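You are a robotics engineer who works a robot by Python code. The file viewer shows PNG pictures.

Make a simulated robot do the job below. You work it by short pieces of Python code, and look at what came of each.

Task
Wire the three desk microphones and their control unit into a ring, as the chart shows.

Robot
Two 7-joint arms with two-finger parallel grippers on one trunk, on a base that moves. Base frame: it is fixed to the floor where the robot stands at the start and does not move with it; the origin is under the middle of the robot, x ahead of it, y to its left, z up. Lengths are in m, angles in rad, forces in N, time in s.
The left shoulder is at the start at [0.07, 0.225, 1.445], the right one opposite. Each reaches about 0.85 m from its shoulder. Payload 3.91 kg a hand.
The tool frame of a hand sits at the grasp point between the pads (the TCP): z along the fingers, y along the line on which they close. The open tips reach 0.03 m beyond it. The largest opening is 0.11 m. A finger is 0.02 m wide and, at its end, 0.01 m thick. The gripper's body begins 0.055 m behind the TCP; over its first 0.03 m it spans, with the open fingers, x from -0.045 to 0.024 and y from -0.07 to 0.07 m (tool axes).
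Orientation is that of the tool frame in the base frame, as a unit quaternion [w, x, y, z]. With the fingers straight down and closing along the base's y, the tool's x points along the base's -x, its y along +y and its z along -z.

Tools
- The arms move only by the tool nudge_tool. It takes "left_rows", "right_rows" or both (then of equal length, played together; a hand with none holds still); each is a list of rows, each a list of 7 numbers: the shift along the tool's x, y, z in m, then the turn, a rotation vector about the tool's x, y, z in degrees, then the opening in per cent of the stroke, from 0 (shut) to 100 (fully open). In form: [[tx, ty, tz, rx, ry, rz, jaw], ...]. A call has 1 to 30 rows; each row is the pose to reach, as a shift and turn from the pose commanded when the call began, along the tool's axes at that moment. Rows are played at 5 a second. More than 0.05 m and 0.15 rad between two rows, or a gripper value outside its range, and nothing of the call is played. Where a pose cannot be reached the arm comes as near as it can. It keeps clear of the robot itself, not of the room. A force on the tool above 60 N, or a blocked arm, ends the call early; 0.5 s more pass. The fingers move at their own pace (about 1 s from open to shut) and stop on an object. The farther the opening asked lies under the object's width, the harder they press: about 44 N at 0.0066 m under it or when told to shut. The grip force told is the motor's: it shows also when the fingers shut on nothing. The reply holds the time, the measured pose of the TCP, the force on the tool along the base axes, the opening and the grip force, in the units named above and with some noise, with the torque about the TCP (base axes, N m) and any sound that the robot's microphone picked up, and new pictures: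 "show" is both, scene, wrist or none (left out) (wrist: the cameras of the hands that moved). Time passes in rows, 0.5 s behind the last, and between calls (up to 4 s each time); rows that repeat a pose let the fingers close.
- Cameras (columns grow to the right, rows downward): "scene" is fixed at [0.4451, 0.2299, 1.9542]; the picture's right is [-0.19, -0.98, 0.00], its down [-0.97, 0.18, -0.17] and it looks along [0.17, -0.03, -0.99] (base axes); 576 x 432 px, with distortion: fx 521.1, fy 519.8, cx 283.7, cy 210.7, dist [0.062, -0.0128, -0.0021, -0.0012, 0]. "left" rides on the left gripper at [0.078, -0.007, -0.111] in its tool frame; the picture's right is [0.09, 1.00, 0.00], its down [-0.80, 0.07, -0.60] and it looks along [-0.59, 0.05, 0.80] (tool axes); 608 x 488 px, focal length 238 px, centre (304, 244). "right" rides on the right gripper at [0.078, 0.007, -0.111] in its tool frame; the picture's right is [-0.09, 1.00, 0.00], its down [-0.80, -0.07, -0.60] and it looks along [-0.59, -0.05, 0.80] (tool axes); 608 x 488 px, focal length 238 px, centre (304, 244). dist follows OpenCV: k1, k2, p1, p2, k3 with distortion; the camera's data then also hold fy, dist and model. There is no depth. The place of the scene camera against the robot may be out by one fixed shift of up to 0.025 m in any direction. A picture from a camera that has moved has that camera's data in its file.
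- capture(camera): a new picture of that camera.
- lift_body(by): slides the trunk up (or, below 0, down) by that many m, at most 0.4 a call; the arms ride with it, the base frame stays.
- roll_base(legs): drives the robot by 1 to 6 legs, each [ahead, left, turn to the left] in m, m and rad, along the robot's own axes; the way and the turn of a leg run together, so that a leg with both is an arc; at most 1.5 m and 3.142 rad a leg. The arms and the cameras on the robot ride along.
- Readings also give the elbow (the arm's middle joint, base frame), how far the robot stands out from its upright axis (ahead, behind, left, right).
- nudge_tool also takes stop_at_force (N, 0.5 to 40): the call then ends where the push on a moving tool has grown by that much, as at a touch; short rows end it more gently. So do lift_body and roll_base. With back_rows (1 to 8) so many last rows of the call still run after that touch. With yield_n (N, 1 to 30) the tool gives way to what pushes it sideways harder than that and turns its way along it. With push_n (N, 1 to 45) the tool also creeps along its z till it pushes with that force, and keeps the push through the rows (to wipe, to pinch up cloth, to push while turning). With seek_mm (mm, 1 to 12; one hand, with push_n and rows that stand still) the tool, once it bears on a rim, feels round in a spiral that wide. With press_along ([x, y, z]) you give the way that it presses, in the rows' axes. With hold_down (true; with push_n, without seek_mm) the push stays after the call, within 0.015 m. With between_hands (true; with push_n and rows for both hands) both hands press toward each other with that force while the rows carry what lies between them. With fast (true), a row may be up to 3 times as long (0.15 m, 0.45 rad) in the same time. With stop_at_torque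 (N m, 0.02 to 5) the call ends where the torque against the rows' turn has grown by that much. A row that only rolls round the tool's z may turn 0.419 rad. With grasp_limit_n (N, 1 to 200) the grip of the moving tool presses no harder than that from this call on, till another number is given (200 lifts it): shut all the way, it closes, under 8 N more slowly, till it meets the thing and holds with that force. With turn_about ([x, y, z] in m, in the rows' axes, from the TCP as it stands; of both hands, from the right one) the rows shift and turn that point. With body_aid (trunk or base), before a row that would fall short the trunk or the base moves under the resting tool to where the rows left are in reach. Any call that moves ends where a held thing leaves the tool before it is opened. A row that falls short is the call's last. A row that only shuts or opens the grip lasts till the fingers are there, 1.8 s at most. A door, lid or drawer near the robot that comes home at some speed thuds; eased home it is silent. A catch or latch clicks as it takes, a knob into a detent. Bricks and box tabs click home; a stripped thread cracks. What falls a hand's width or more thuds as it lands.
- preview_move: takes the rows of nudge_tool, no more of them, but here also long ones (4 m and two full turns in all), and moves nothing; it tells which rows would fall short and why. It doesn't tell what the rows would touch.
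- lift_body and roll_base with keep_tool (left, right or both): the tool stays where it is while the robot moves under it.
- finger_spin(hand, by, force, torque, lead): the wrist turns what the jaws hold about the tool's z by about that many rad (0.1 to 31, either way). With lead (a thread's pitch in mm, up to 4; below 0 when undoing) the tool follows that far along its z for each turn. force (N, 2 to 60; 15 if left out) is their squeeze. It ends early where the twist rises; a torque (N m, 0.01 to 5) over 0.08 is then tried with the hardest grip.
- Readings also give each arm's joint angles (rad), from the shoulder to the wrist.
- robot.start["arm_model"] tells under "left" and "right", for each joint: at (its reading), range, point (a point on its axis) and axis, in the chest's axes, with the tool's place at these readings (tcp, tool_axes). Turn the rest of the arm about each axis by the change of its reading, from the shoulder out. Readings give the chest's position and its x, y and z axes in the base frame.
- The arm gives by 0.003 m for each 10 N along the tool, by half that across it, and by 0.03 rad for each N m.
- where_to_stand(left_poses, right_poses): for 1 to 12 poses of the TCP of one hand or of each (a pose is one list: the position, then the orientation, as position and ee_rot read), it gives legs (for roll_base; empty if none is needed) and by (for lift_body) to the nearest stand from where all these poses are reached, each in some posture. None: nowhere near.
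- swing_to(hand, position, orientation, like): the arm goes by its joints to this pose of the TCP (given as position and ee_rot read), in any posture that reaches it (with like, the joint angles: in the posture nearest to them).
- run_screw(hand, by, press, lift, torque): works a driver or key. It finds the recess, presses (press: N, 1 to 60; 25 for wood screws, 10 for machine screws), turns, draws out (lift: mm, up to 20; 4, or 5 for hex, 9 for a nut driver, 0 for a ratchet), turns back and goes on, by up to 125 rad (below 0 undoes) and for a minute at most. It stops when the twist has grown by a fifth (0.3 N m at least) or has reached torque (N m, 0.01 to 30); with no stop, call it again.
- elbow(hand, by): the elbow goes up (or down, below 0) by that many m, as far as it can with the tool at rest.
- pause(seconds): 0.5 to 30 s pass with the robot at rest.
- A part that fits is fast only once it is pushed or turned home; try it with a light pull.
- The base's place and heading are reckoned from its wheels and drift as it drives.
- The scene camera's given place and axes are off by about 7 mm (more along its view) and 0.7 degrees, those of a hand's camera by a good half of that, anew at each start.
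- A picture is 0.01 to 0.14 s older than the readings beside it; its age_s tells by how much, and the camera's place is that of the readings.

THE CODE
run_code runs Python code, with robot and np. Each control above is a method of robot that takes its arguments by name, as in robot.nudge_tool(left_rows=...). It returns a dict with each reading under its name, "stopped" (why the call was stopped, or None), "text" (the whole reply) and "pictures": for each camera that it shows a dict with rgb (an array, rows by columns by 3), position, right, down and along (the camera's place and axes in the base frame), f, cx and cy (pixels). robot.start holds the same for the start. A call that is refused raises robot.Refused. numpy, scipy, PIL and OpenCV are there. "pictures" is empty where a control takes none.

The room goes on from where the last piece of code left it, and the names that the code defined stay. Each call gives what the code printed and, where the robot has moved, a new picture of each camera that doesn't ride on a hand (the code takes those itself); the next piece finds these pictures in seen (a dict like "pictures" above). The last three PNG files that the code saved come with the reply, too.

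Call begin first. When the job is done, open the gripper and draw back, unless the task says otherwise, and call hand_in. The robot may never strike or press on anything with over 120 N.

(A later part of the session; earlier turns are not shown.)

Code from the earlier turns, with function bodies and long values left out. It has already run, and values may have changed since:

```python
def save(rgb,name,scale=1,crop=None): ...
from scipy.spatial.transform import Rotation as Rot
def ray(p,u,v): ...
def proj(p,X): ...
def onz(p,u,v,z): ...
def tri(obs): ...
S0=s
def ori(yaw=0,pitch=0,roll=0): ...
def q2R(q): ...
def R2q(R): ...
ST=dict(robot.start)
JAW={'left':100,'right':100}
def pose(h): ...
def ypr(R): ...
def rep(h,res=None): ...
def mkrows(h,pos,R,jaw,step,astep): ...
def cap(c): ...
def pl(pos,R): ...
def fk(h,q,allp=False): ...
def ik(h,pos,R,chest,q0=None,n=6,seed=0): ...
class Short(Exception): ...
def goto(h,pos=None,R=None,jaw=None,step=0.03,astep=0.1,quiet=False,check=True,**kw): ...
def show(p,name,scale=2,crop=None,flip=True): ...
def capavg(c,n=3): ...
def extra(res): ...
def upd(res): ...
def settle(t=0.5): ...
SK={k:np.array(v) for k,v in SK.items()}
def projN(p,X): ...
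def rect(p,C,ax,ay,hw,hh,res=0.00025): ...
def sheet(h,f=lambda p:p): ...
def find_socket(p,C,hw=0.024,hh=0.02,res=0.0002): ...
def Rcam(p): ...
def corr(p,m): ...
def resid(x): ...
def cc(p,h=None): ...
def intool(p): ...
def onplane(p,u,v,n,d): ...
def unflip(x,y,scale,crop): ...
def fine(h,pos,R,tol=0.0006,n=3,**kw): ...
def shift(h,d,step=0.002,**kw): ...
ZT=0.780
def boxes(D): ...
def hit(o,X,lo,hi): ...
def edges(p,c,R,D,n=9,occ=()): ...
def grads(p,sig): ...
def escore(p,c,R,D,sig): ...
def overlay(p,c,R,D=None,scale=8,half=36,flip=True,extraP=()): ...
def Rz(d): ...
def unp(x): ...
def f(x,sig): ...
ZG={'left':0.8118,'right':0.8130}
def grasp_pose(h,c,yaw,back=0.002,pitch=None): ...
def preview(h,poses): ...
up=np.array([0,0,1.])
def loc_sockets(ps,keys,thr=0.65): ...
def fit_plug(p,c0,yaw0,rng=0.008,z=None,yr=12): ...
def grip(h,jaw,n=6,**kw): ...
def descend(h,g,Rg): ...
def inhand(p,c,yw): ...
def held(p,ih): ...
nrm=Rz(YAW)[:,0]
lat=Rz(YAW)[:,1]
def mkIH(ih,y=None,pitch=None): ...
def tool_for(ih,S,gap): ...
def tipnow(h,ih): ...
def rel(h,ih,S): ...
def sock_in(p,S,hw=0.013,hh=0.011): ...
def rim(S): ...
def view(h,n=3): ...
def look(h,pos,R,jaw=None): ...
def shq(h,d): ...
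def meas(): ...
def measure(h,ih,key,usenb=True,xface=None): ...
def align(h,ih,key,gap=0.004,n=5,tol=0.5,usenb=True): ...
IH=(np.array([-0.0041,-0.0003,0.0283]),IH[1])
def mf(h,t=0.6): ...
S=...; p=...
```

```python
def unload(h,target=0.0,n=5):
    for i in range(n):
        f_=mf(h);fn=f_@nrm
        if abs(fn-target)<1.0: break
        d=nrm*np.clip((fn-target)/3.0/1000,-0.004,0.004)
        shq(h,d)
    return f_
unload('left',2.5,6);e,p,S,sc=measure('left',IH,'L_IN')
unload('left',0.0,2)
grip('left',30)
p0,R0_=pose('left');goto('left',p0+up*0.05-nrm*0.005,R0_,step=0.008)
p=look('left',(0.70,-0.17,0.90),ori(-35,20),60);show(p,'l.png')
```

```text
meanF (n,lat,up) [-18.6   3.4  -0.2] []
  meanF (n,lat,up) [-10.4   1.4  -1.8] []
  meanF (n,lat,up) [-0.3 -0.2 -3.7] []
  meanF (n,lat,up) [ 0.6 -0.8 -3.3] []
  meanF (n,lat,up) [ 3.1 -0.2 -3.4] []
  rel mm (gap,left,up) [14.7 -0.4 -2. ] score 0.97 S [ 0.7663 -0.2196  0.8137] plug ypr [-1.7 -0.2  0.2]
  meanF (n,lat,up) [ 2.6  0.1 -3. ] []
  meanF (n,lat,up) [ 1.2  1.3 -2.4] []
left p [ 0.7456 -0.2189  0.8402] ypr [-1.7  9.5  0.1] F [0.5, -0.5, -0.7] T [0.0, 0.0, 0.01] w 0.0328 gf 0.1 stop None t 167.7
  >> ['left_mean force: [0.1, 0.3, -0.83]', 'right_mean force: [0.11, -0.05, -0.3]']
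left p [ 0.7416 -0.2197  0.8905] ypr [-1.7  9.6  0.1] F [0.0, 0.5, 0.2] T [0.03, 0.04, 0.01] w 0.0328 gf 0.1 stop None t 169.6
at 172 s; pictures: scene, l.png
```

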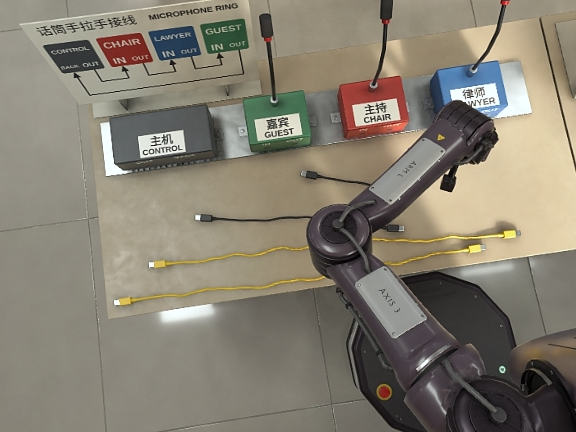

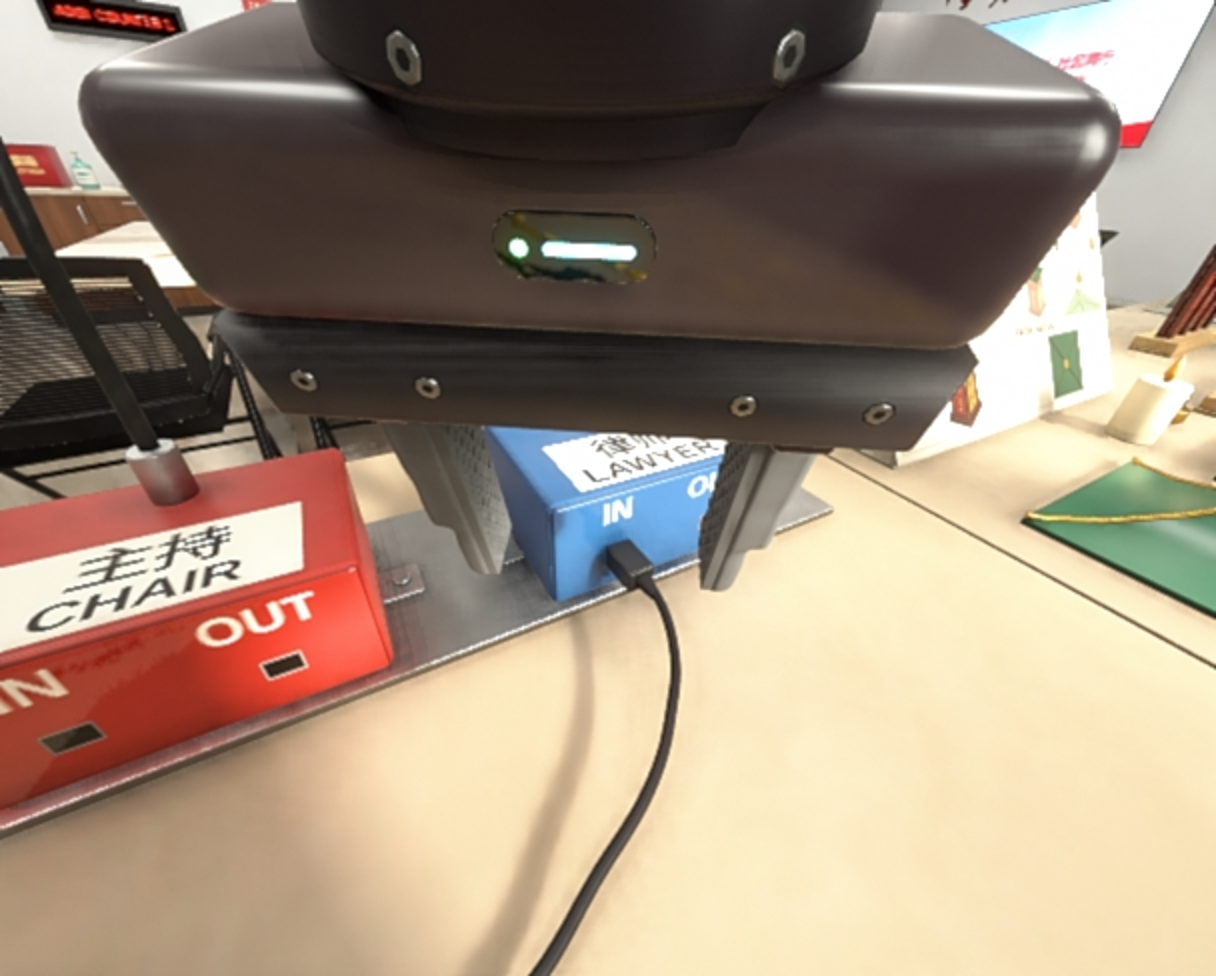

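```python
goto('left',(0.62,-0.05,0.98),ori(-30,15))
goto('left',(0.58,0.12,1.0),ori(-20,20))
res=upd(robot.roll_base(legs=[[0.0,0.28,0.0]]));print(extra(res),ST['robot x, y, heading'],ST['chest position']);rep('left');rep('right')
Sc=capavg('scene');save(Sc['rgb'],'s.png',5,(260,130,500,270))
SOFF=np.array([0.677,-0.263,0.79])-onz(S0,1199/2.5,390/2.5,0.79);print(SOFF, onz(S0,738/2.5,435/2.5,0.79)+SOFF)
```

```text
left p [ 0.6193 -0.0516  0.9793] ypr [-29.7  15.1  -0. ] F [-1.2, 0.5, -0.4] T [0.03, 0.01, 0.03] w 0.0659 gf 0.0 stop None t 173.7
left p [0.5794 0.1213 0.9995] ypr [-20.2  19.9  -0.1] F [0.5, 0.2, 0.4] T [-0.01, 0.03, -0.01] w 0.0659 gf 0.0 stop None t 176.1
[] [0.174, 0.0915, 0.006] [0.1807, 0.0932, 1.3192]
left p [0.5788 0.404  0.9981] ypr [-20.2  19.9  -0.1] F [-0.4, 0.3, -0.2] T [-0.03, 0.01, -0.01] w 0.0659 gf 0.0 stop None t 178.6
right p [ 0.5601 -0.2048  1.0185] ypr [20.1 20.3 -0.2] F [0.4, -1.0, 0.0] T [0.01, 0.0, -0.01] w 0.0387 gf 0.0 stop None t 178.6
[-0.0044  0.0087  0.    ] [0.7155 0.1593 0.79  ]
at 179 s; pictures: scene, s.png
```

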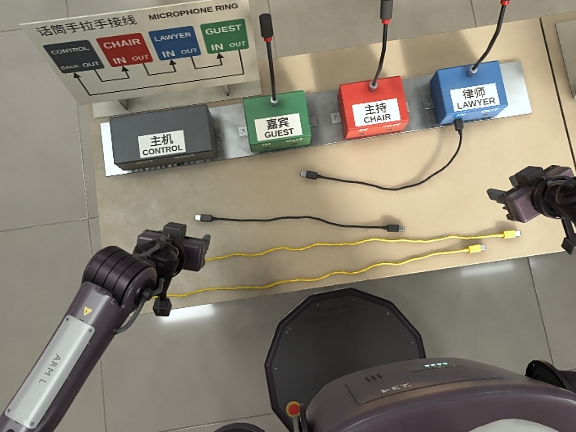

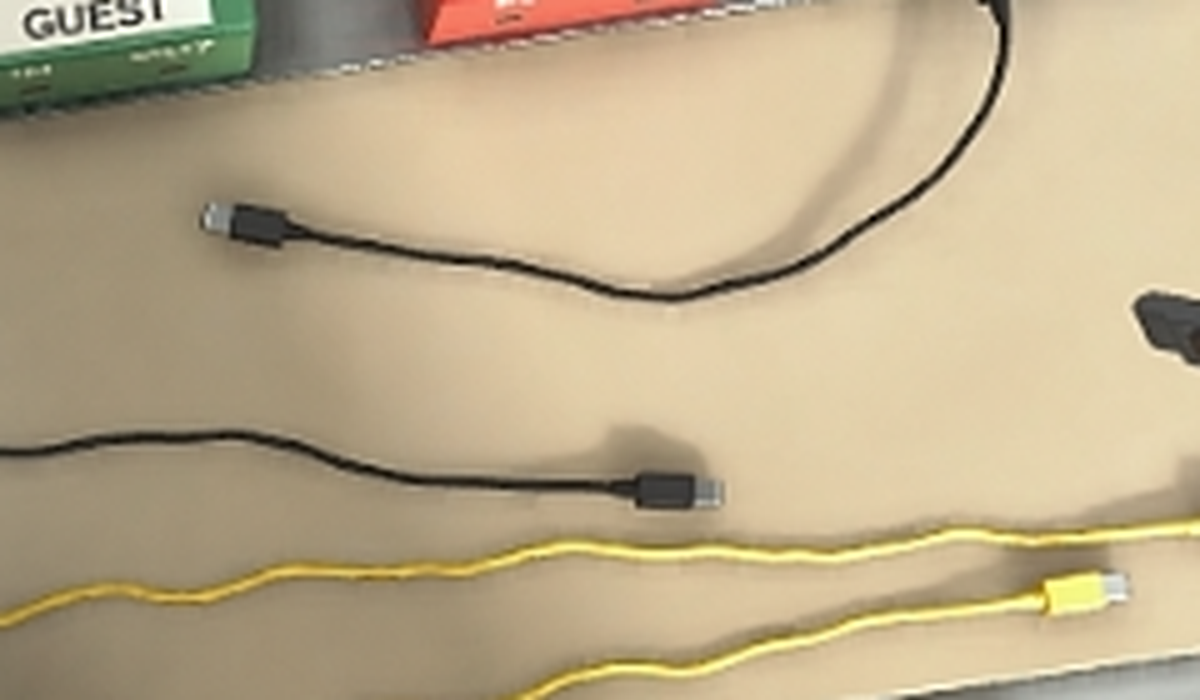

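```python
def scene_plug(Sc,body,tip):
    c=onz(Sc,*body,0.79)+SOFF;t=onz(Sc,*tip,0.79)+SOFF
    return c,float(np.degrees(np.arctan2(*(t-c)[1::-1])))
c0,y0=scene_plug(Sc,(260+258/5,130+225/5),(260+215/5,130+217/5));print(c0,y0)
def survey(h,keys,yc):
    ps=[look(h,(0.70,yc-0.05,0.895),ori(12,25),100),look(h,(0.72,yc,0.88),ori(-2,30)),look(h,(0.735,yc,0.895),ori(-2,10)),look(h,(0.70,yc+0.05,0.895),ori(-12,25))]
    o=loc_sockets(ps,keys);return o,ps
o,ps=survey('right',['C_IN','C_OUT'],-0.035);SK.update(o)
g,Rg=grasp_pose('right',c0,y0)
preview('right',[(g+up*.07,Rg),(g,Rg),(g+up*.03,Rg),((0.70,0.0,0.85),ori(40,10)),((0.72,-0.068,0.84),ori(-2,10)),((0.75,-0.068,0.84),ori(-2,10))])
P=look('right',g+up*.07,Rg,45);rep('right');print(ST['right_joint angles'])
c,yw=fit_plug(P,c0,y0);show(P,'l.png',2);save(overlay(P,c,Rz(yw)),'r.png')
```

```text
[0.7061 0.123  0.79  ] 68.33127536690559
C_IN [ 0.7755 -0.0009  0.812 ] d [ 0.0017  0.0026 -0.0003] [0.0005 0.0004 0.0005 0.0006]
C_OUT [ 0.7736 -0.0652  0.8119] d [ 0.0035 -0.0004 -0.0022] [0.0003 0.0007 0.0006 0.0006]
every row is in reach
right p [0.7033 0.1156 0.8829] ypr [68.4 10.1 -0.3] F [-0.3, -1.3, 0.4] T [0.02, 0.0, 0.03] w 0.0489 gf 0.0 stop None t 191.2
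[1.047, 0.161, -1.302, 1.079, -1.269, -0.468, 1.107]
plug [0.7055 0.1296 0.786 ] 68.5 0.237
at 191 s; pictures: scene, l.png, r.png
```

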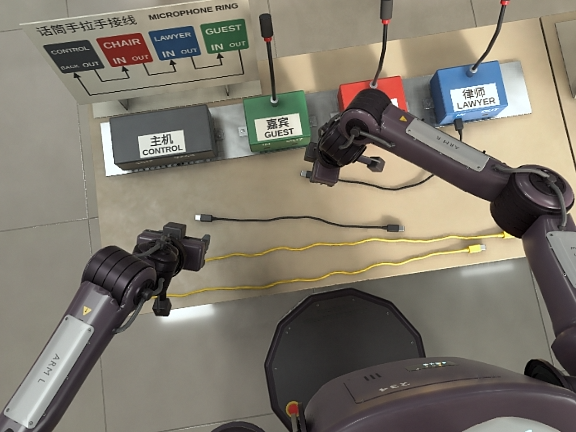

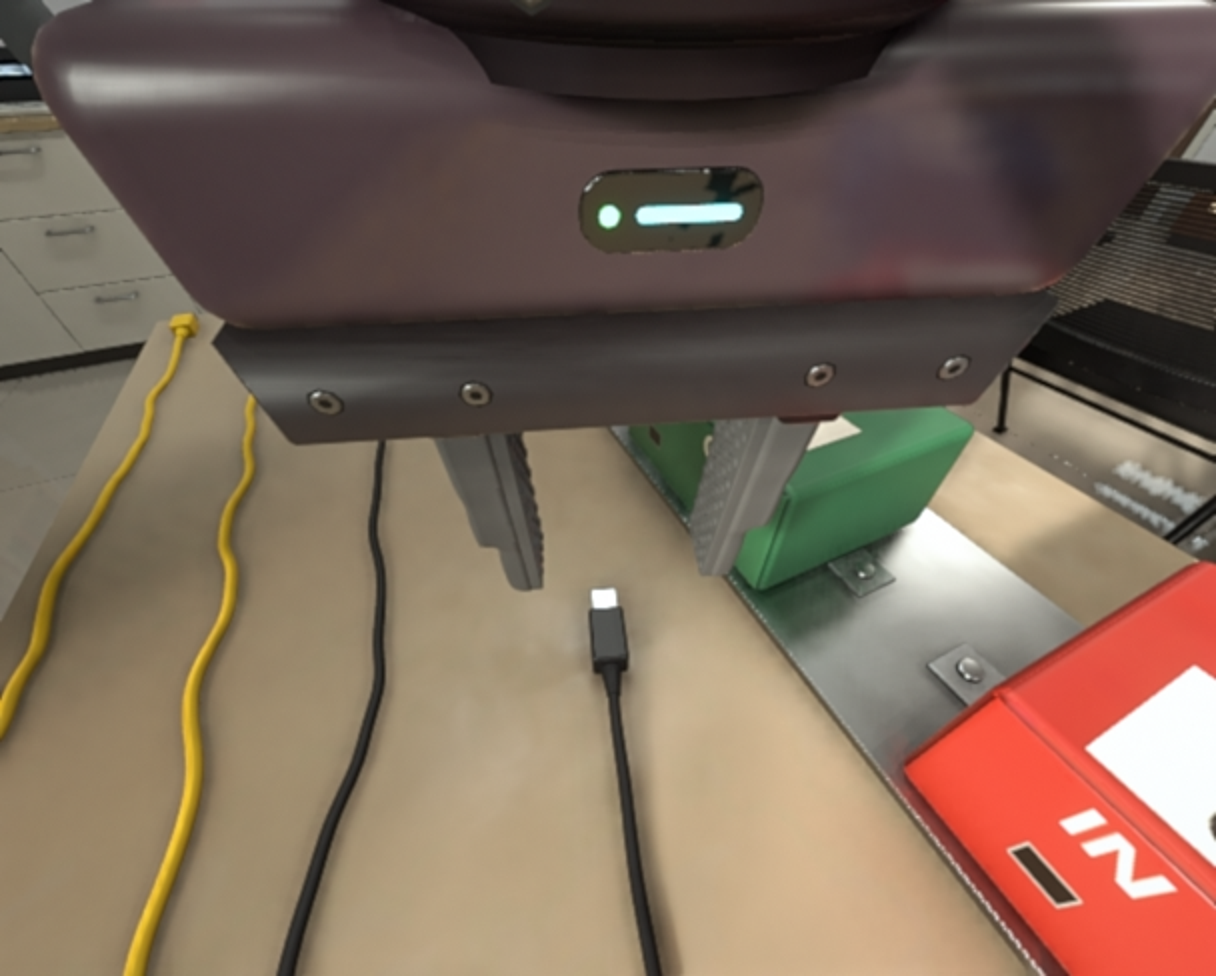

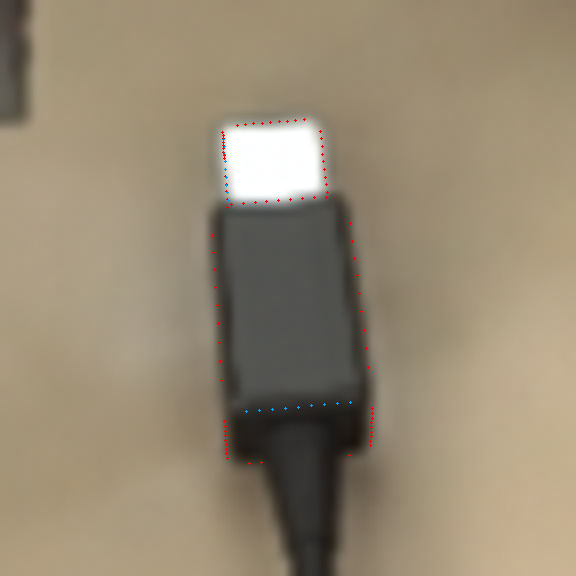

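```python
IHS={}
def pick(h,c,yw,jaw=33,back=0.002):
    g,Rg=grasp_pose(h,c,yw,back)
    P=look(h,g+up*.018,Rg,jaw)
    c,yw=fit_plug(P,c,yw,0.003,yr=6);im0=overlay(P,c,Rz(yw),half=40,scale=5)
    g,Rg=grasp_pose(h,c,yw,back)
    # step from the camera's own pose reading, which the plug's place shares
    Pt,Rt=P['tcp'];d=g-Pt;rv=np.degrees(Rot.from_matrix(Rt.T@Rg).as_rotvec())
    t=Rt.T@np.array([d[0],d[1],-0.010])
    upd(robot.nudge_tool(**{h+'_rows':[[*map(float,t*k),*map(float,rv*k),JAW[h]] for k in(.5,1)]}))
    res=shift(h,(0,0,-0.014),step=0.001,stop_at_force=3)
    if abs(pose(h)[0][2]-(ZG[h]-0.0012))>0.003: raise Short('touch at an odd height')
    shq(h,up*0.001);settle()
    Pa=view(h);ca,ya=fit_plug(Pa,c,yw,0.0015,yr=0);ia=inhand(Pa,ca,ya);print('before',ia[0])
    grip(h,0)
    Pb=view(h);Pt,Rt=Pb['tcp']
    yt=ypr(Rt)[0];cb=Pt+Rt@(ia[0]*[1,0,1]);cb[2]=ZT+0.006
    cb,yb=fit_plug(Pb,cb,yt,0.0,yr=0);ih=inhand(Pb,cb,yt);print('after',ih[0],'yaw in hand',yb-yt)
    IHS[h]=mkIH(ih)
    save(np.hstack([im0,overlay(Pa,ca,Rz(ya),half=40,scale=5),overlay(Pb,*held(Pb,IHS[h]),half=40,scale=5)]),'l.png')
    return Pb
Pb=pick('right',c,yw)
```

```text
plug [0.7063 0.1312 0.786 ] 68.2 0.216
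right p [0.7023 0.1226 0.8122] ypr [68.   9.9 -0.1] F [0.1, -0.9, -0.3] T [0.0, -0.02, 0.01] w 0.0361 gf 0.1 stop stopped in row 14 (right hand): the force on the tool changed by as much as was asked; the commanded pose now lies on the row's line, as far along as the tool got t 197.6
  >> ["stopped in row 14 (right hand): the force on the tool changed by as much as was asked; the commanded pose now lies on the row's line, as far along as the tool got"]
plug [0.7084 0.1319 0.786 ] 68.0 0.181
before [-0.004  -0.0004  0.028 ]
right p [0.7032 0.1223 0.8117] ypr [68.   9.9 -0.1] F [-0.7, 0.2, -0.1] T [-0.01, -0.04, -0.01] w 0.0146 gf 44.1 stop None t 200.7
  >> ['left_mean force: [0.0, -0.04, -0.03]', 'right_mean force: [-0.05, -0.24, -0.12]']
plug [0.7085 0.1319 0.786 ] 67.7 0.159
after [-0.004  -0.0005  0.0279] yaw in hand -0.31736300792749716
at 201 s; pictures: scene, l.png
```

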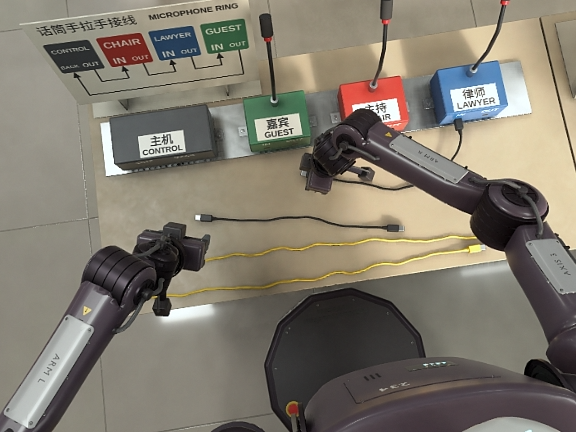

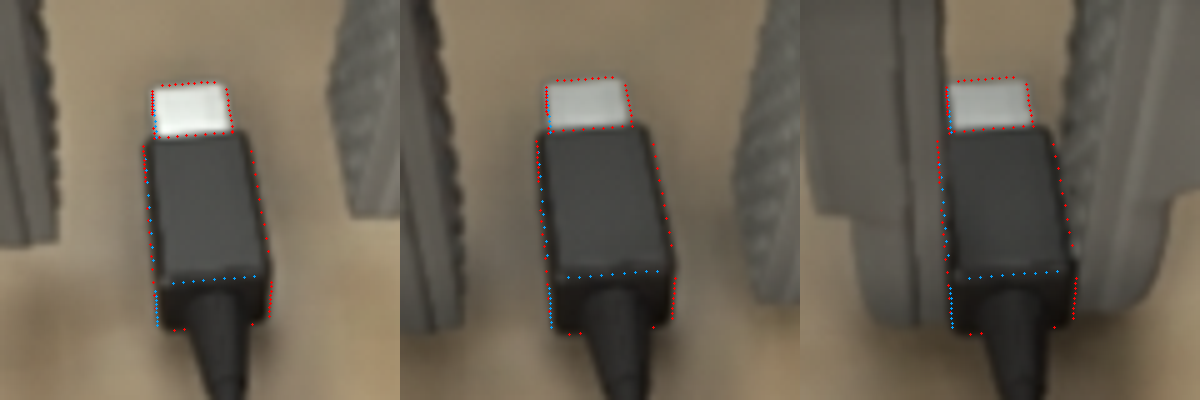

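```python
def carry(h,key,via,step=0.012):
    ih=IHS[h]
    p0,R0_=pose(h);goto(h,p0+up*.035,R0_,step=0.006)
    for p_,y_ in via: goto(h,p_,ori(y_,10),step=step,astep=0.08)
    goto(h,*tool_for(ih,SK[key],0.02),step=0.008,astep=0.08);settle()
    p=view(h)
    save(overlay(p,*held(p,ih),half=40,scale=10,extraP=rim(SK[key])),'l.png');show(p,'l2.png')
    return p
def align(h,ih,key,gap=0.004,n=6,tol=0.5,usenb=True,upb=-1.0):
    for i in range(n):
        e,p,S,sc=measure(h,ih,key,usenb);e=e-[0,0,upb]
        if sc<0.6: raise Short('socket not seen')
        if abs(e[1])<tol and abs(e[2])<tol*1.4 and abs(e[0]+gap*1000)<1.5: break
        if i==n-1: break
        d=-(lat*e[1]+up*e[2])/1000*0.8
        if abs(e[0]+gap*1000)>1.5: d=d-nrm*(e[0]/1000+gap)*0.9
        Rc=pose(h)[1];t=Rc.T@d;k=int(np.ceil(np.linalg.norm(t)/0.005))
        upd(robot.nudge_tool(**{h+'_rows':[[*map(float,t*(j+1)/k),0,0,0,JAW[h]] for j in range(k)]}));settle()
    return e,p,S
p=carry('right','C_OUT',[((0.70,0.03,0.85),35),((0.705,-0.05,0.845),5)])
```

```text
right p [0.7033 0.1222 0.8483] ypr [68.   9.9 -0.1] F [-0.4, -0.3, -0.4] T [-0.01, -0.02, -0.02] w 0.0146 gf 44.1 stop None t 202.3
right p [0.6996 0.0302 0.8476] ypr [34.9 10.1  0.1] F [-0.2, 0.0, -0.2] T [-0.02, -0.02, -0.03] w 0.0146 gf 43.3 stop None t 204.4
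right p [ 0.7058 -0.0516  0.8445] ypr [5.2 9.7 0. ] F [0.4, 0.5, -0.8] T [0.02, 0.03, 0.02] w 0.0146 gf 44.1 stop None t 206.2
right p [ 0.7188 -0.0612  0.8397] ypr [-1.8 10.   0.3] F [0.0, 0.4, -0.2] T [0.01, -0.01, -0.01] w 0.0146 gf 44.1 stop None t 207.1
at 208 s; pictures: scene, l.png, l2.png
```

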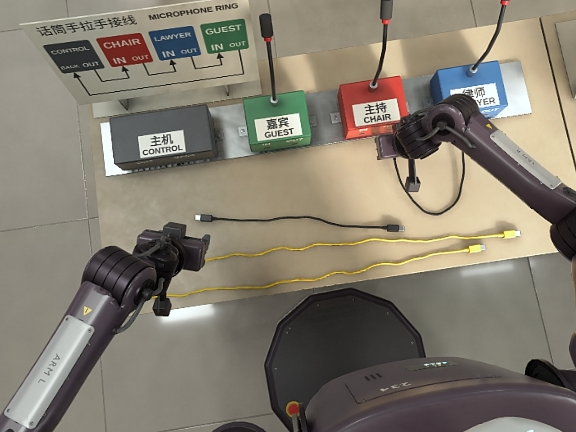

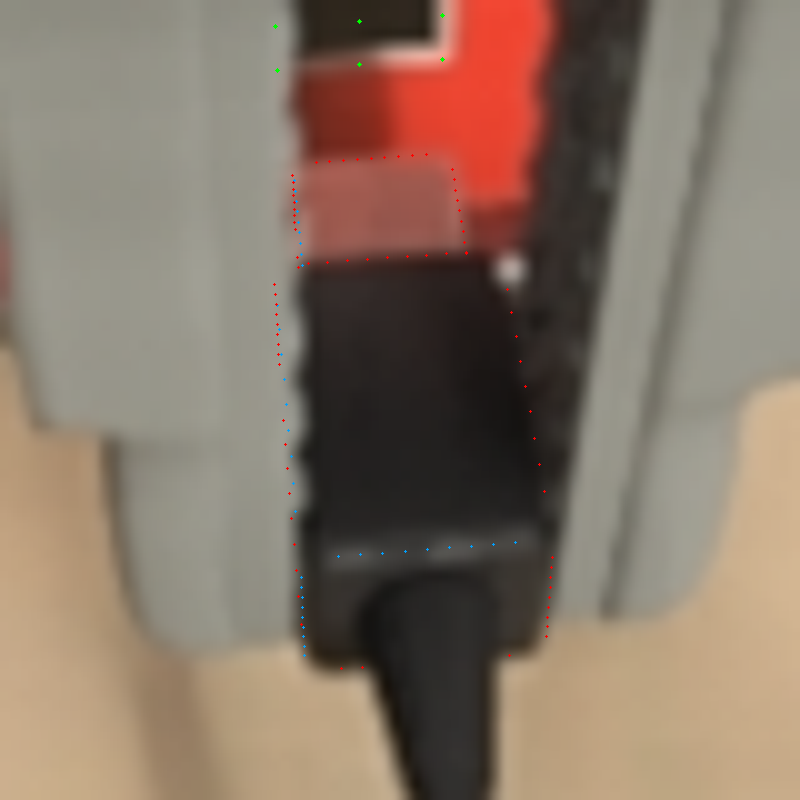

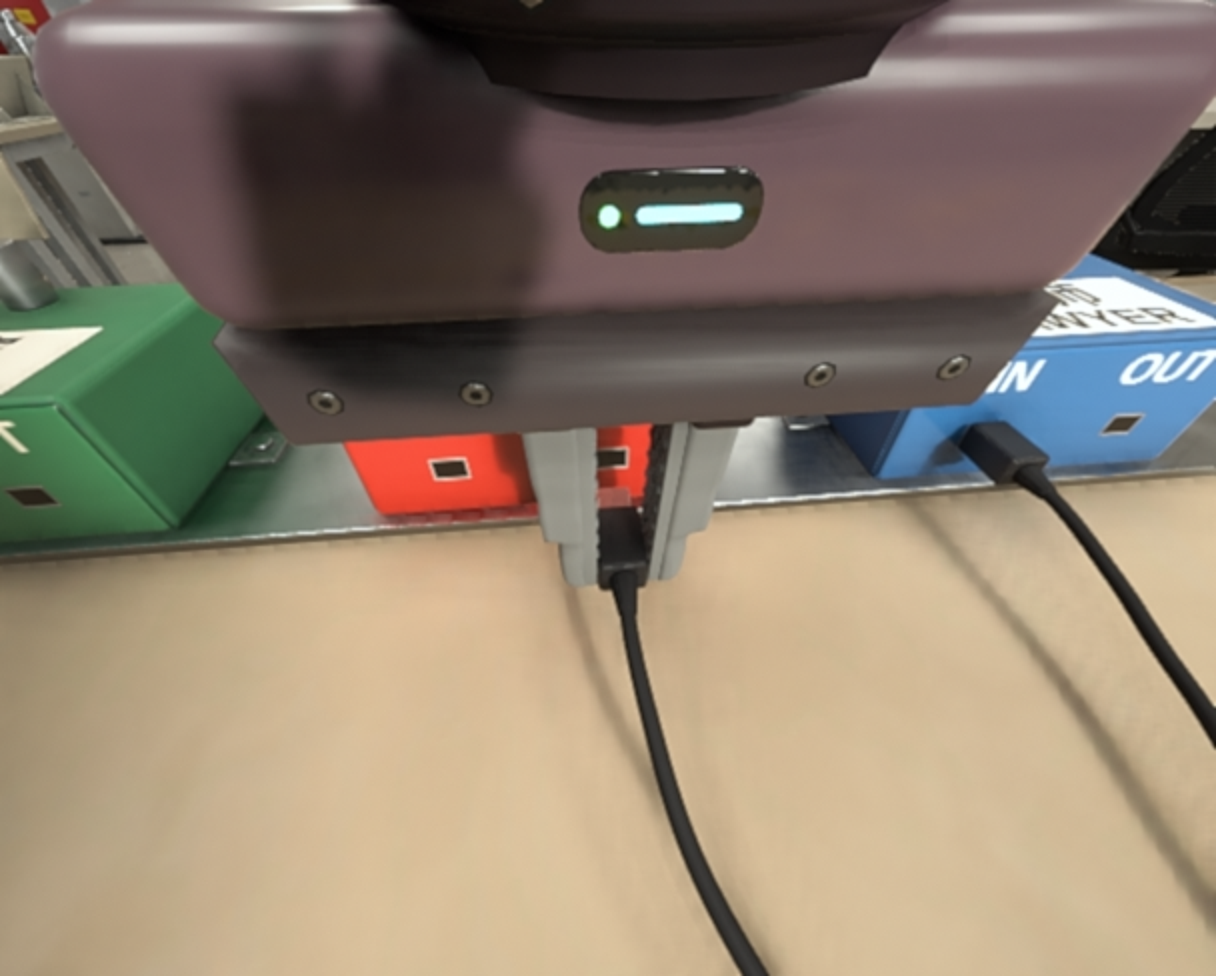

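```python
def start_in(h,key,upb=-0.7,usenb=True):
    ih=IHS[h]
    e,p,S=align(h,ih,key,upb=upb,usenb=usenb);im0=overlay(p,*held(p,ih),half=30,scale=10,extraP=rim(S))
    shift(h,nrm*0.012,step=0.001,stop_at_force=6);f_=mf(h)
    e,p,S,sc=measure(h,ih,key,usenb)
    save(np.hstack([im0,overlay(p,*held(p,ih),half=30,scale=10,extraP=rim(S))]),'l.png')
    return e,f_
e,f_=start_in('right','C_OUT')
```

```text
rel mm (gap,left,up) [-20.3   1.3   0.2] score 0.98 S [ 0.7736 -0.0657  0.8126] plug ypr [-1.6  0.3  0.2]
  rel mm (gap,left,up) [-6.4  0.6  0.8] score 0.98 S [ 0.7737 -0.0651  0.811 ] plug ypr [-1.7  0.2  0.3]
  rel mm (gap,left,up) [-3.6  0.2 -1.2] score 0.98 S [ 0.7733 -0.0647  0.811 ] plug ypr [-1.7  0.3  0.2]
right p [ 0.7472 -0.0638  0.8371] ypr [-1.8  9.8  0.2] F [-3.2, -0.1, -1.8] T [0.0, 0.11, -0.02] w 0.0146 gf 44.0 stop None t 212.9
  meanF (n,lat,up) [-3.2 -0.7 -1.1] []
  rel mm (gap,left,up) [ 8.2  0.3 -2.5] score 0.97 S [ 0.7736 -0.0665  0.8129] plug ypr [-1.7  0.   0.1]
at 214 s; pictures: scene, l.png
```

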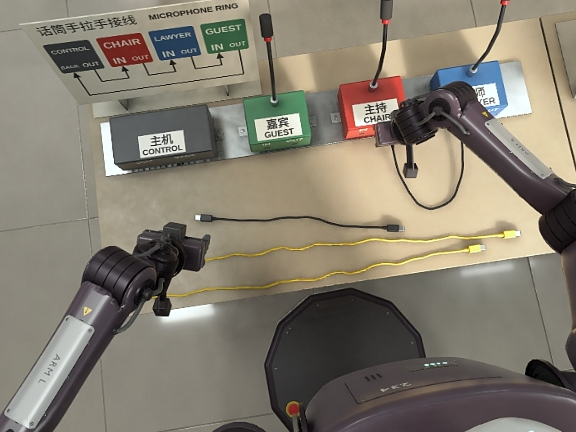

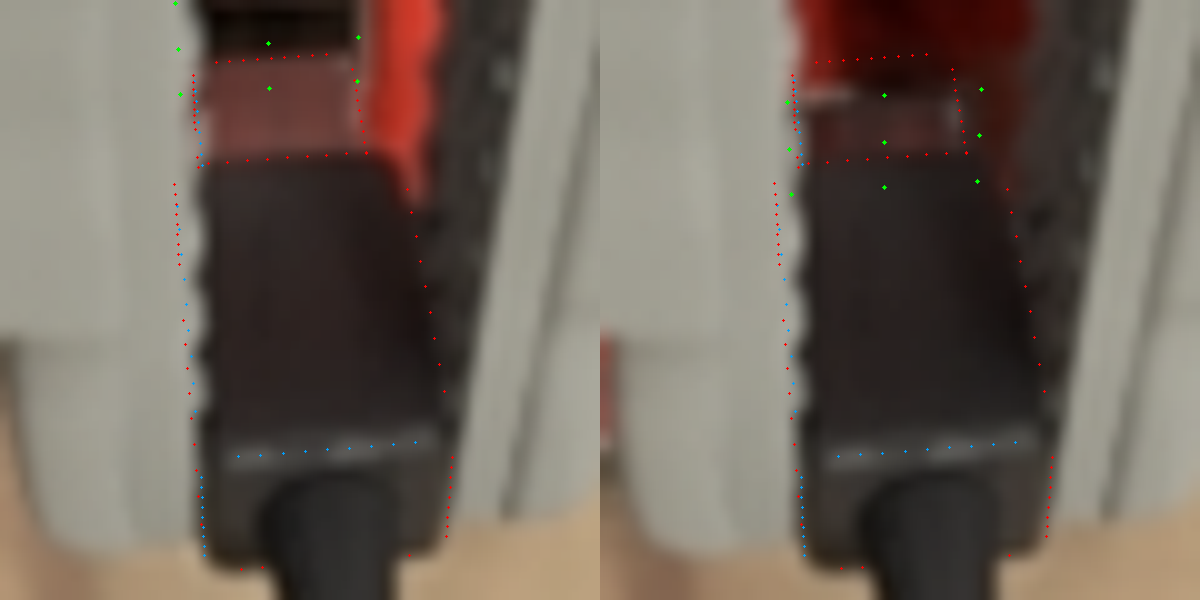

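```python
def home(h,key,usenb=True):
    ih=IHS[h];snap=False
    for i in range(8):
        res=shift(h,nrm*(0.008 if i==0 else 0.002),step=0.001,stop_at_force=18);snap|='snap' in res['text']
        f_=mf(h);snap|='snap' in ST['text']
        if (snap and f_@nrm<-12) or f_@nrm<-22: break
    e,p,S,sc=measure(h,ih,key,usenb);print('SNAP',snap)
    im0=overlay(p,*held(p,ih),half=30,scale=10,extraP=rim(S))
    if not snap:
        save(im0,'l.png');raise Short('no snap')
    unload(h,2.5,6);e,p,S,sc=measure(h,ih,key,usenb)
    save(np.hstack([im0,overlay(p,*held(p,ih),half=30,scale=10,extraP=rim(S))]),'l.png')
    unload(h,0.0,2)
def release(h):
    grip(h,28)
    p0,R0_=pose(h);goto(h,p0+up*0.055-nrm*0.005,R0_,step=0.008)
home('right','C_OUT')
```

```text
right p [ 0.753  -0.0647  0.8383] ypr [-1.6  9.4  0. ] F [-9.6, -1.3, 1.3] T [-0.04, 0.23, -0.03] w 0.0146 gf 43.8 stop None t 215.5
  >> ['heard: snap']
  meanF (n,lat,up) [-8.9 -2.1  1. ] []
right p [ 0.7538 -0.0643  0.8373] ypr [-1.6  9.3  0. ] F [-9.8, -2.4, -0.8] T [-0.03, 0.24, -0.01] w 0.0146 gf 43.6 stop None t 216.7
  meanF (n,lat,up) [-10.2  -1.9   0.1] []
right p [ 0.7538 -0.0643  0.8373] ypr [-1.5  9.3  0.1] F [-11.9, -0.5, 2.2] T [-0.02, 0.2, -0.05] w 0.0146 gf 43.8 stop None t 217.9
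  meanF (n,lat,up) [-13.9  -0.9   2.6] []
  rel mm (gap,left,up) [15.1  0.3 -2.6] score 0.97 S [ 0.7742 -0.0661  0.814 ] plug ypr [-1.6 -0.5 -0.1]
SNAP True
  meanF (n,lat,up) [-13.9  -1.1   2.4] []
  meanF (n,lat,up) [-8.  -1.2  0.5] []
  meanF (n,lat,up) [-0.9 -0.8 -1.6] []
  meanF (n,lat,up) [ 3.7 -0.5 -2.2] []
  meanF (n,lat,up) [ 4.  -1.  -2.6] []
  meanF (n,lat,up) [ 2.6 -0.9 -3.3] []
  rel mm (gap,left,up) [14.6  0.1 -2. ] score 0.98 S [ 0.7736 -0.0659  0.8119] plug ypr [-1.7  0.3  0.2]
  meanF (n,lat,up) [ 2.7 -0.5 -3.5] []
  meanF (n,lat,up) [ 0.3  0.2 -3.5] []
at 226 s; pictures: scene, l.png
```

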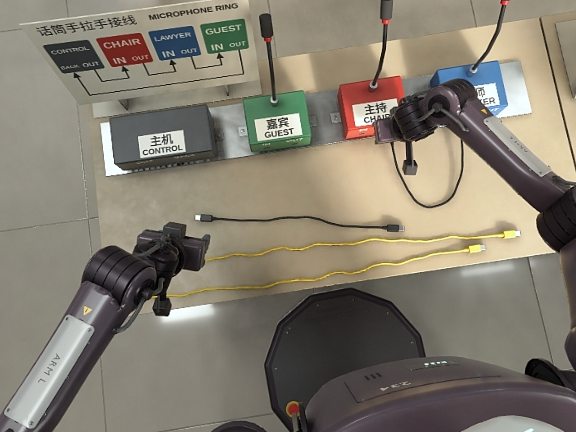

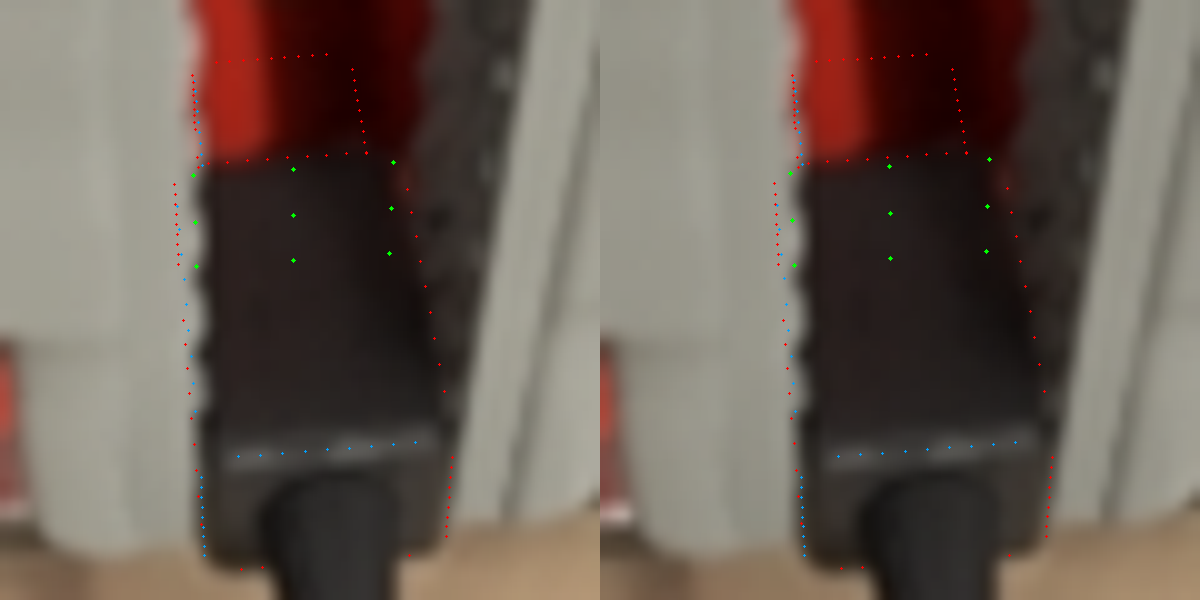

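```python
release('right')
goto('right',(0.66,-0.16,0.96),ori(0,20))
goto('right',(0.57,-0.27,1.0),ori(20,20))
c0,y0=scene_plug(Sc,(260+665/5,130+490/5),(260+710/5,130+492/5));print(c0,y0)
goto('left',(0.66,0.25,0.94),ori(0,20))
o,ps=survey('left',['G_IN','G_OUT'],0.185);SK.update(o)
g,Rg=grasp_pose('left',c0,y0)
goto('left',(0.64,0.12,0.91),ori(-50,10))
preview('left',[(g+up*.07,Rg),(g,Rg),(g+up*.03,Rg),((0.64,0.06,0.85),ori(-50,10)),((0.72,0.155,0.84),ori(-2,10)),((0.76,0.155,0.84),ori(-2,10))])
P=look('left',g+up*.07,Rg,40);rep('left');print(ST['left_joint angles'])
c,yw=fit_plug(P,c0,y0);show(P,'l.png',2);save(overlay(P,c,Rz(yw)),'r.png')
```

```text
right p [ 0.7538 -0.0638  0.8377] ypr [-1.8  9.9  0.2] F [0.4, 0.0, 0.5] T [-0.01, -0.01, 0.0] w 0.0308 gf 0.1 stop None t 227.4
  >> ['left_mean force: [0.14, 0.01, 0.15]', 'right_mean force: [0.19, 0.06, -0.6]']
right p [ 0.7488 -0.0645  0.8931] ypr [-1.8  9.9  0.2] F [0.0, -0.3, -0.3] T [-0.02, -0.04, 0.0] w 0.0308 gf 0.0 stop None t 229.3
right p [ 0.6593 -0.1606  0.9587] ypr [-0.3 19.8  0.1] F [0.2, 0.2, -0.6] T [-0.04, 0.02, -0.01] w 0.0308 gf 0.0 stop None t 230.9
right p [ 0.5697 -0.2707  1.    ] ypr [20.3 20.2 -0.3] F [-0.1, 1.0, 0.2] T [0.01, -0.01, -0.03] w 0.0308 gf 0.0 stop None t 233.0
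[ 0.5513 -0.0327  0.79  ] -103.39701100122367
left p [0.6636 0.2498 0.9406] ypr [-0.1 20.3 -0.1] F [-0.4, -0.6, -0.5] T [-0.02, -0.02, -0.03] w 0.0659 gf 0.1 stop None t 235.5
G_IN [0.7816 0.2186 0.8125] d [ 0.001   0.0021 -0.001 ] [0.0005 0.0012 0.001  0.0005]
G_OUT [0.7795 0.1546 0.8125] d [ 0.0008  0.0017 -0.0007] [0.0005 0.0011 0.0012 0.0005]
left p [0.6392 0.1202 0.9102] ypr [-49.6   9.8  -0.1] F [0.3, -0.3, 0.6] T [-0.01, 0.02, -0.01] w 0.1094 gf 0.1 stop None t 244.6
every row is in reach
left p [ 0.5557 -0.0241  0.8813] ypr [-103.6    9.9   -0. ] F [0.0, 0.2, -0.7] T [0.03, 0.02, -0.01] w 0.0433 gf 0.0 stop None t 247.6
[1.269, -0.019, -1.81, 1.389, -1.124, -0.185, 1.127]
plug [ 0.5505 -0.033   0.786 ] -101.8 0.183
at 248 s; pictures: scene, l.png, r.png
```

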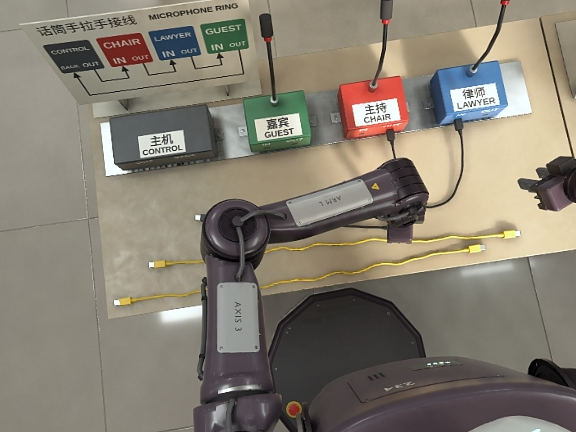

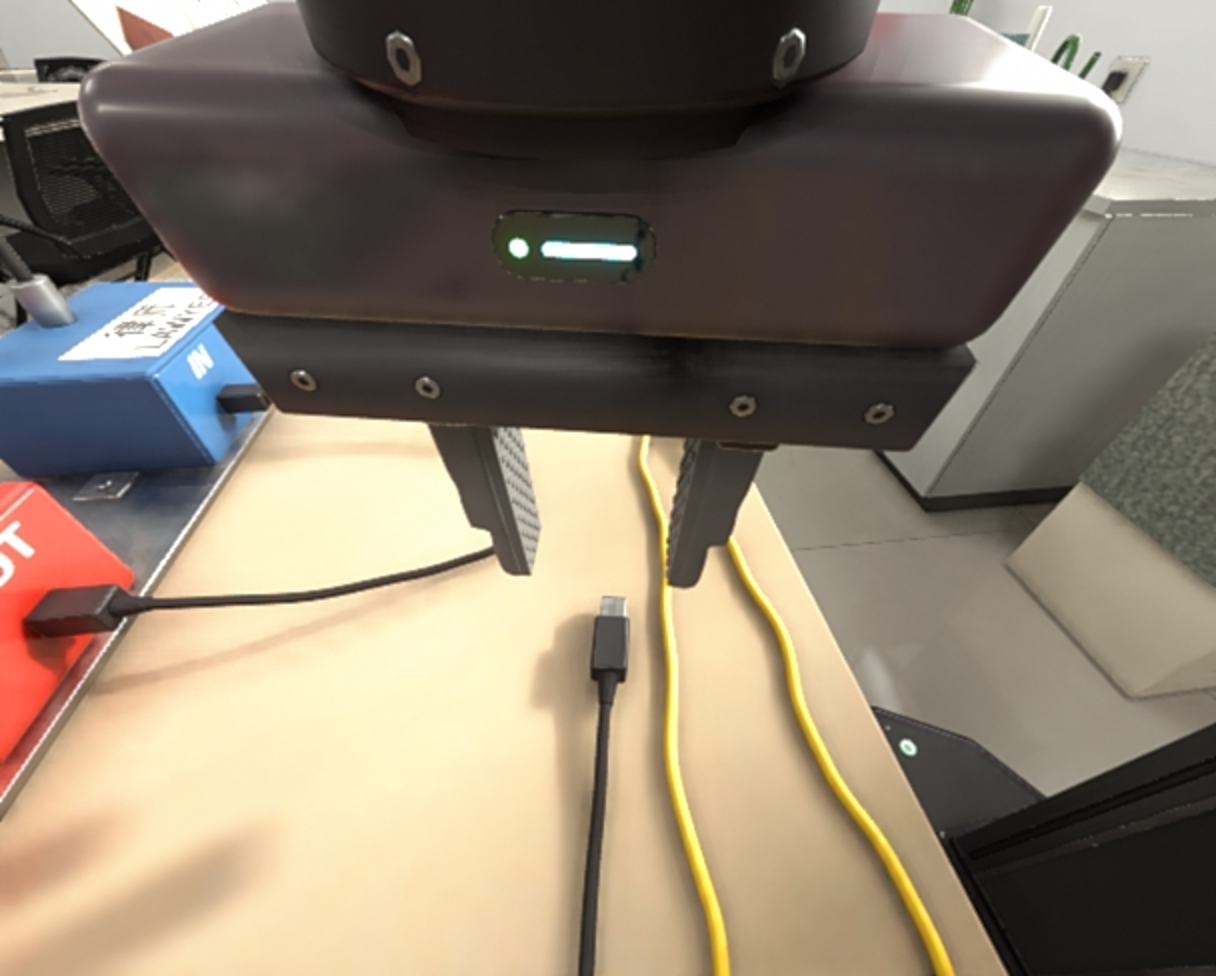

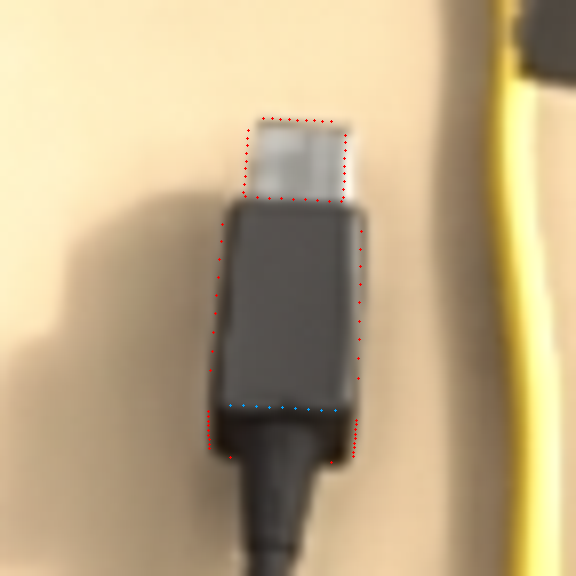

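```python
Pb=pick('left',c,yw-1,jaw=23)
```

```text
plug [ 0.5508 -0.0319  0.786 ] -102.5 0.182
left p [ 0.5494 -0.0253  0.811 ] ypr [-102.5    9.7   -0. ] F [-0.3, -0.1, 0.5] T [0.01, -0.02, 0.04] w 0.0257 gf 0.0 stop stopped in row 10 (left hand): the force on the tool changed by as much as was asked; the commanded pose now lies on the row's line, as far along as the tool got t 252.3
  >> ["stopped in row 10 (left hand): the force on the tool changed by as much as was asked; the commanded pose now lies on the row's line, as far along as the tool got"]
plug [ 0.5495 -0.0313  0.786 ] -101.6 0.145
before [-0.0022 -0.0001  0.0259]
left p [ 0.5507 -0.025   0.8135] ypr [-102.6    9.8   -0.1] F [-0.4, -0.1, -0.4] T [0.01, 0.01, 0.0] w 0.0148 gf 44.1 stop None t 255.1
  >> ['left_mean force: [-0.03, -0.16, -0.29]', 'right_mean force: [0.1, -0.17, 0.02]']
plug [ 0.5503 -0.0329  0.786 ] -101.7 0.142
after [-0.0021 -0.0002  0.0271] yaw in hand 0.8818777733052912
at 255 s; pictures: scene, l.png
```

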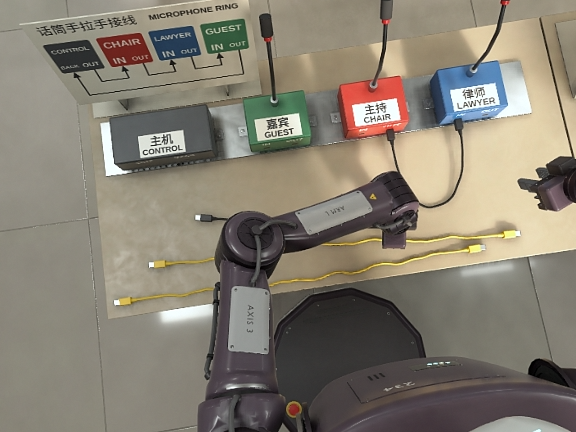

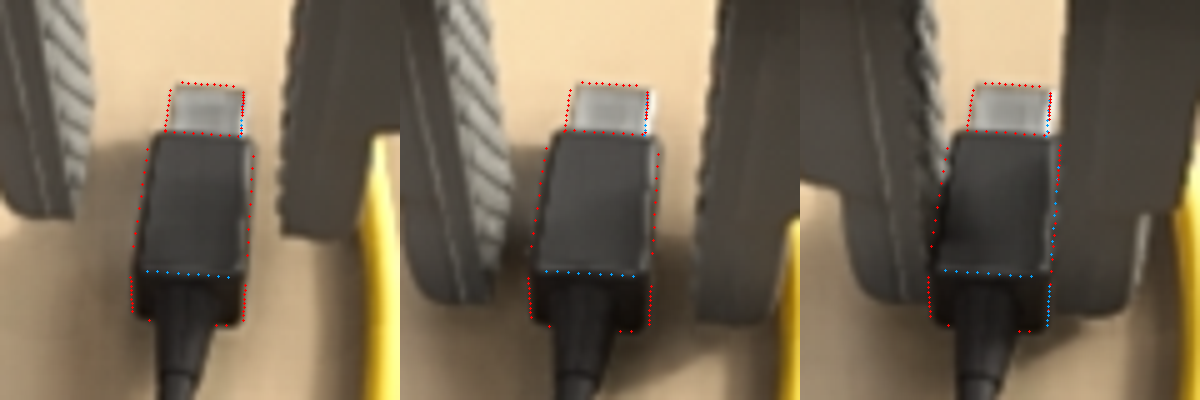

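```python
p=carry('left','G_OUT',[((0.63,0.03,0.85),-55),((0.70,0.12,0.845),-12)])
```

```text
left p [ 0.5499 -0.0254  0.8473] ypr [-102.5    9.7   -0. ] F [-0.1, -0.2, 0.3] T [-0.03, 0.02, -0.01] w 0.0148 gf 43.5 stop None t 256.7
left p [0.6277 0.0312 0.8504] ypr [-55.2  10.   -0.2] F [0.2, -0.2, 0.2] T [0.0, 0.01, -0.03] w 0.0148 gf 43.8 stop None t 259.8
left p [0.7021 0.1188 0.8443] ypr [-12.   10.4  -0.1] F [0.3, -1.0, -0.7] T [0.03, -0.01, -0.01] w 0.0148 gf 44.0 stop None t 262.3
left p [0.7276 0.1574 0.8387] ypr [-1.8  9.5  0.2] F [0.0, -0.5, -0.3] T [0.02, -0.02, 0.0] w 0.0148 gf 44.6 stop None t 263.9
at 264 s; pictures: scene, l.png, l2.png
```

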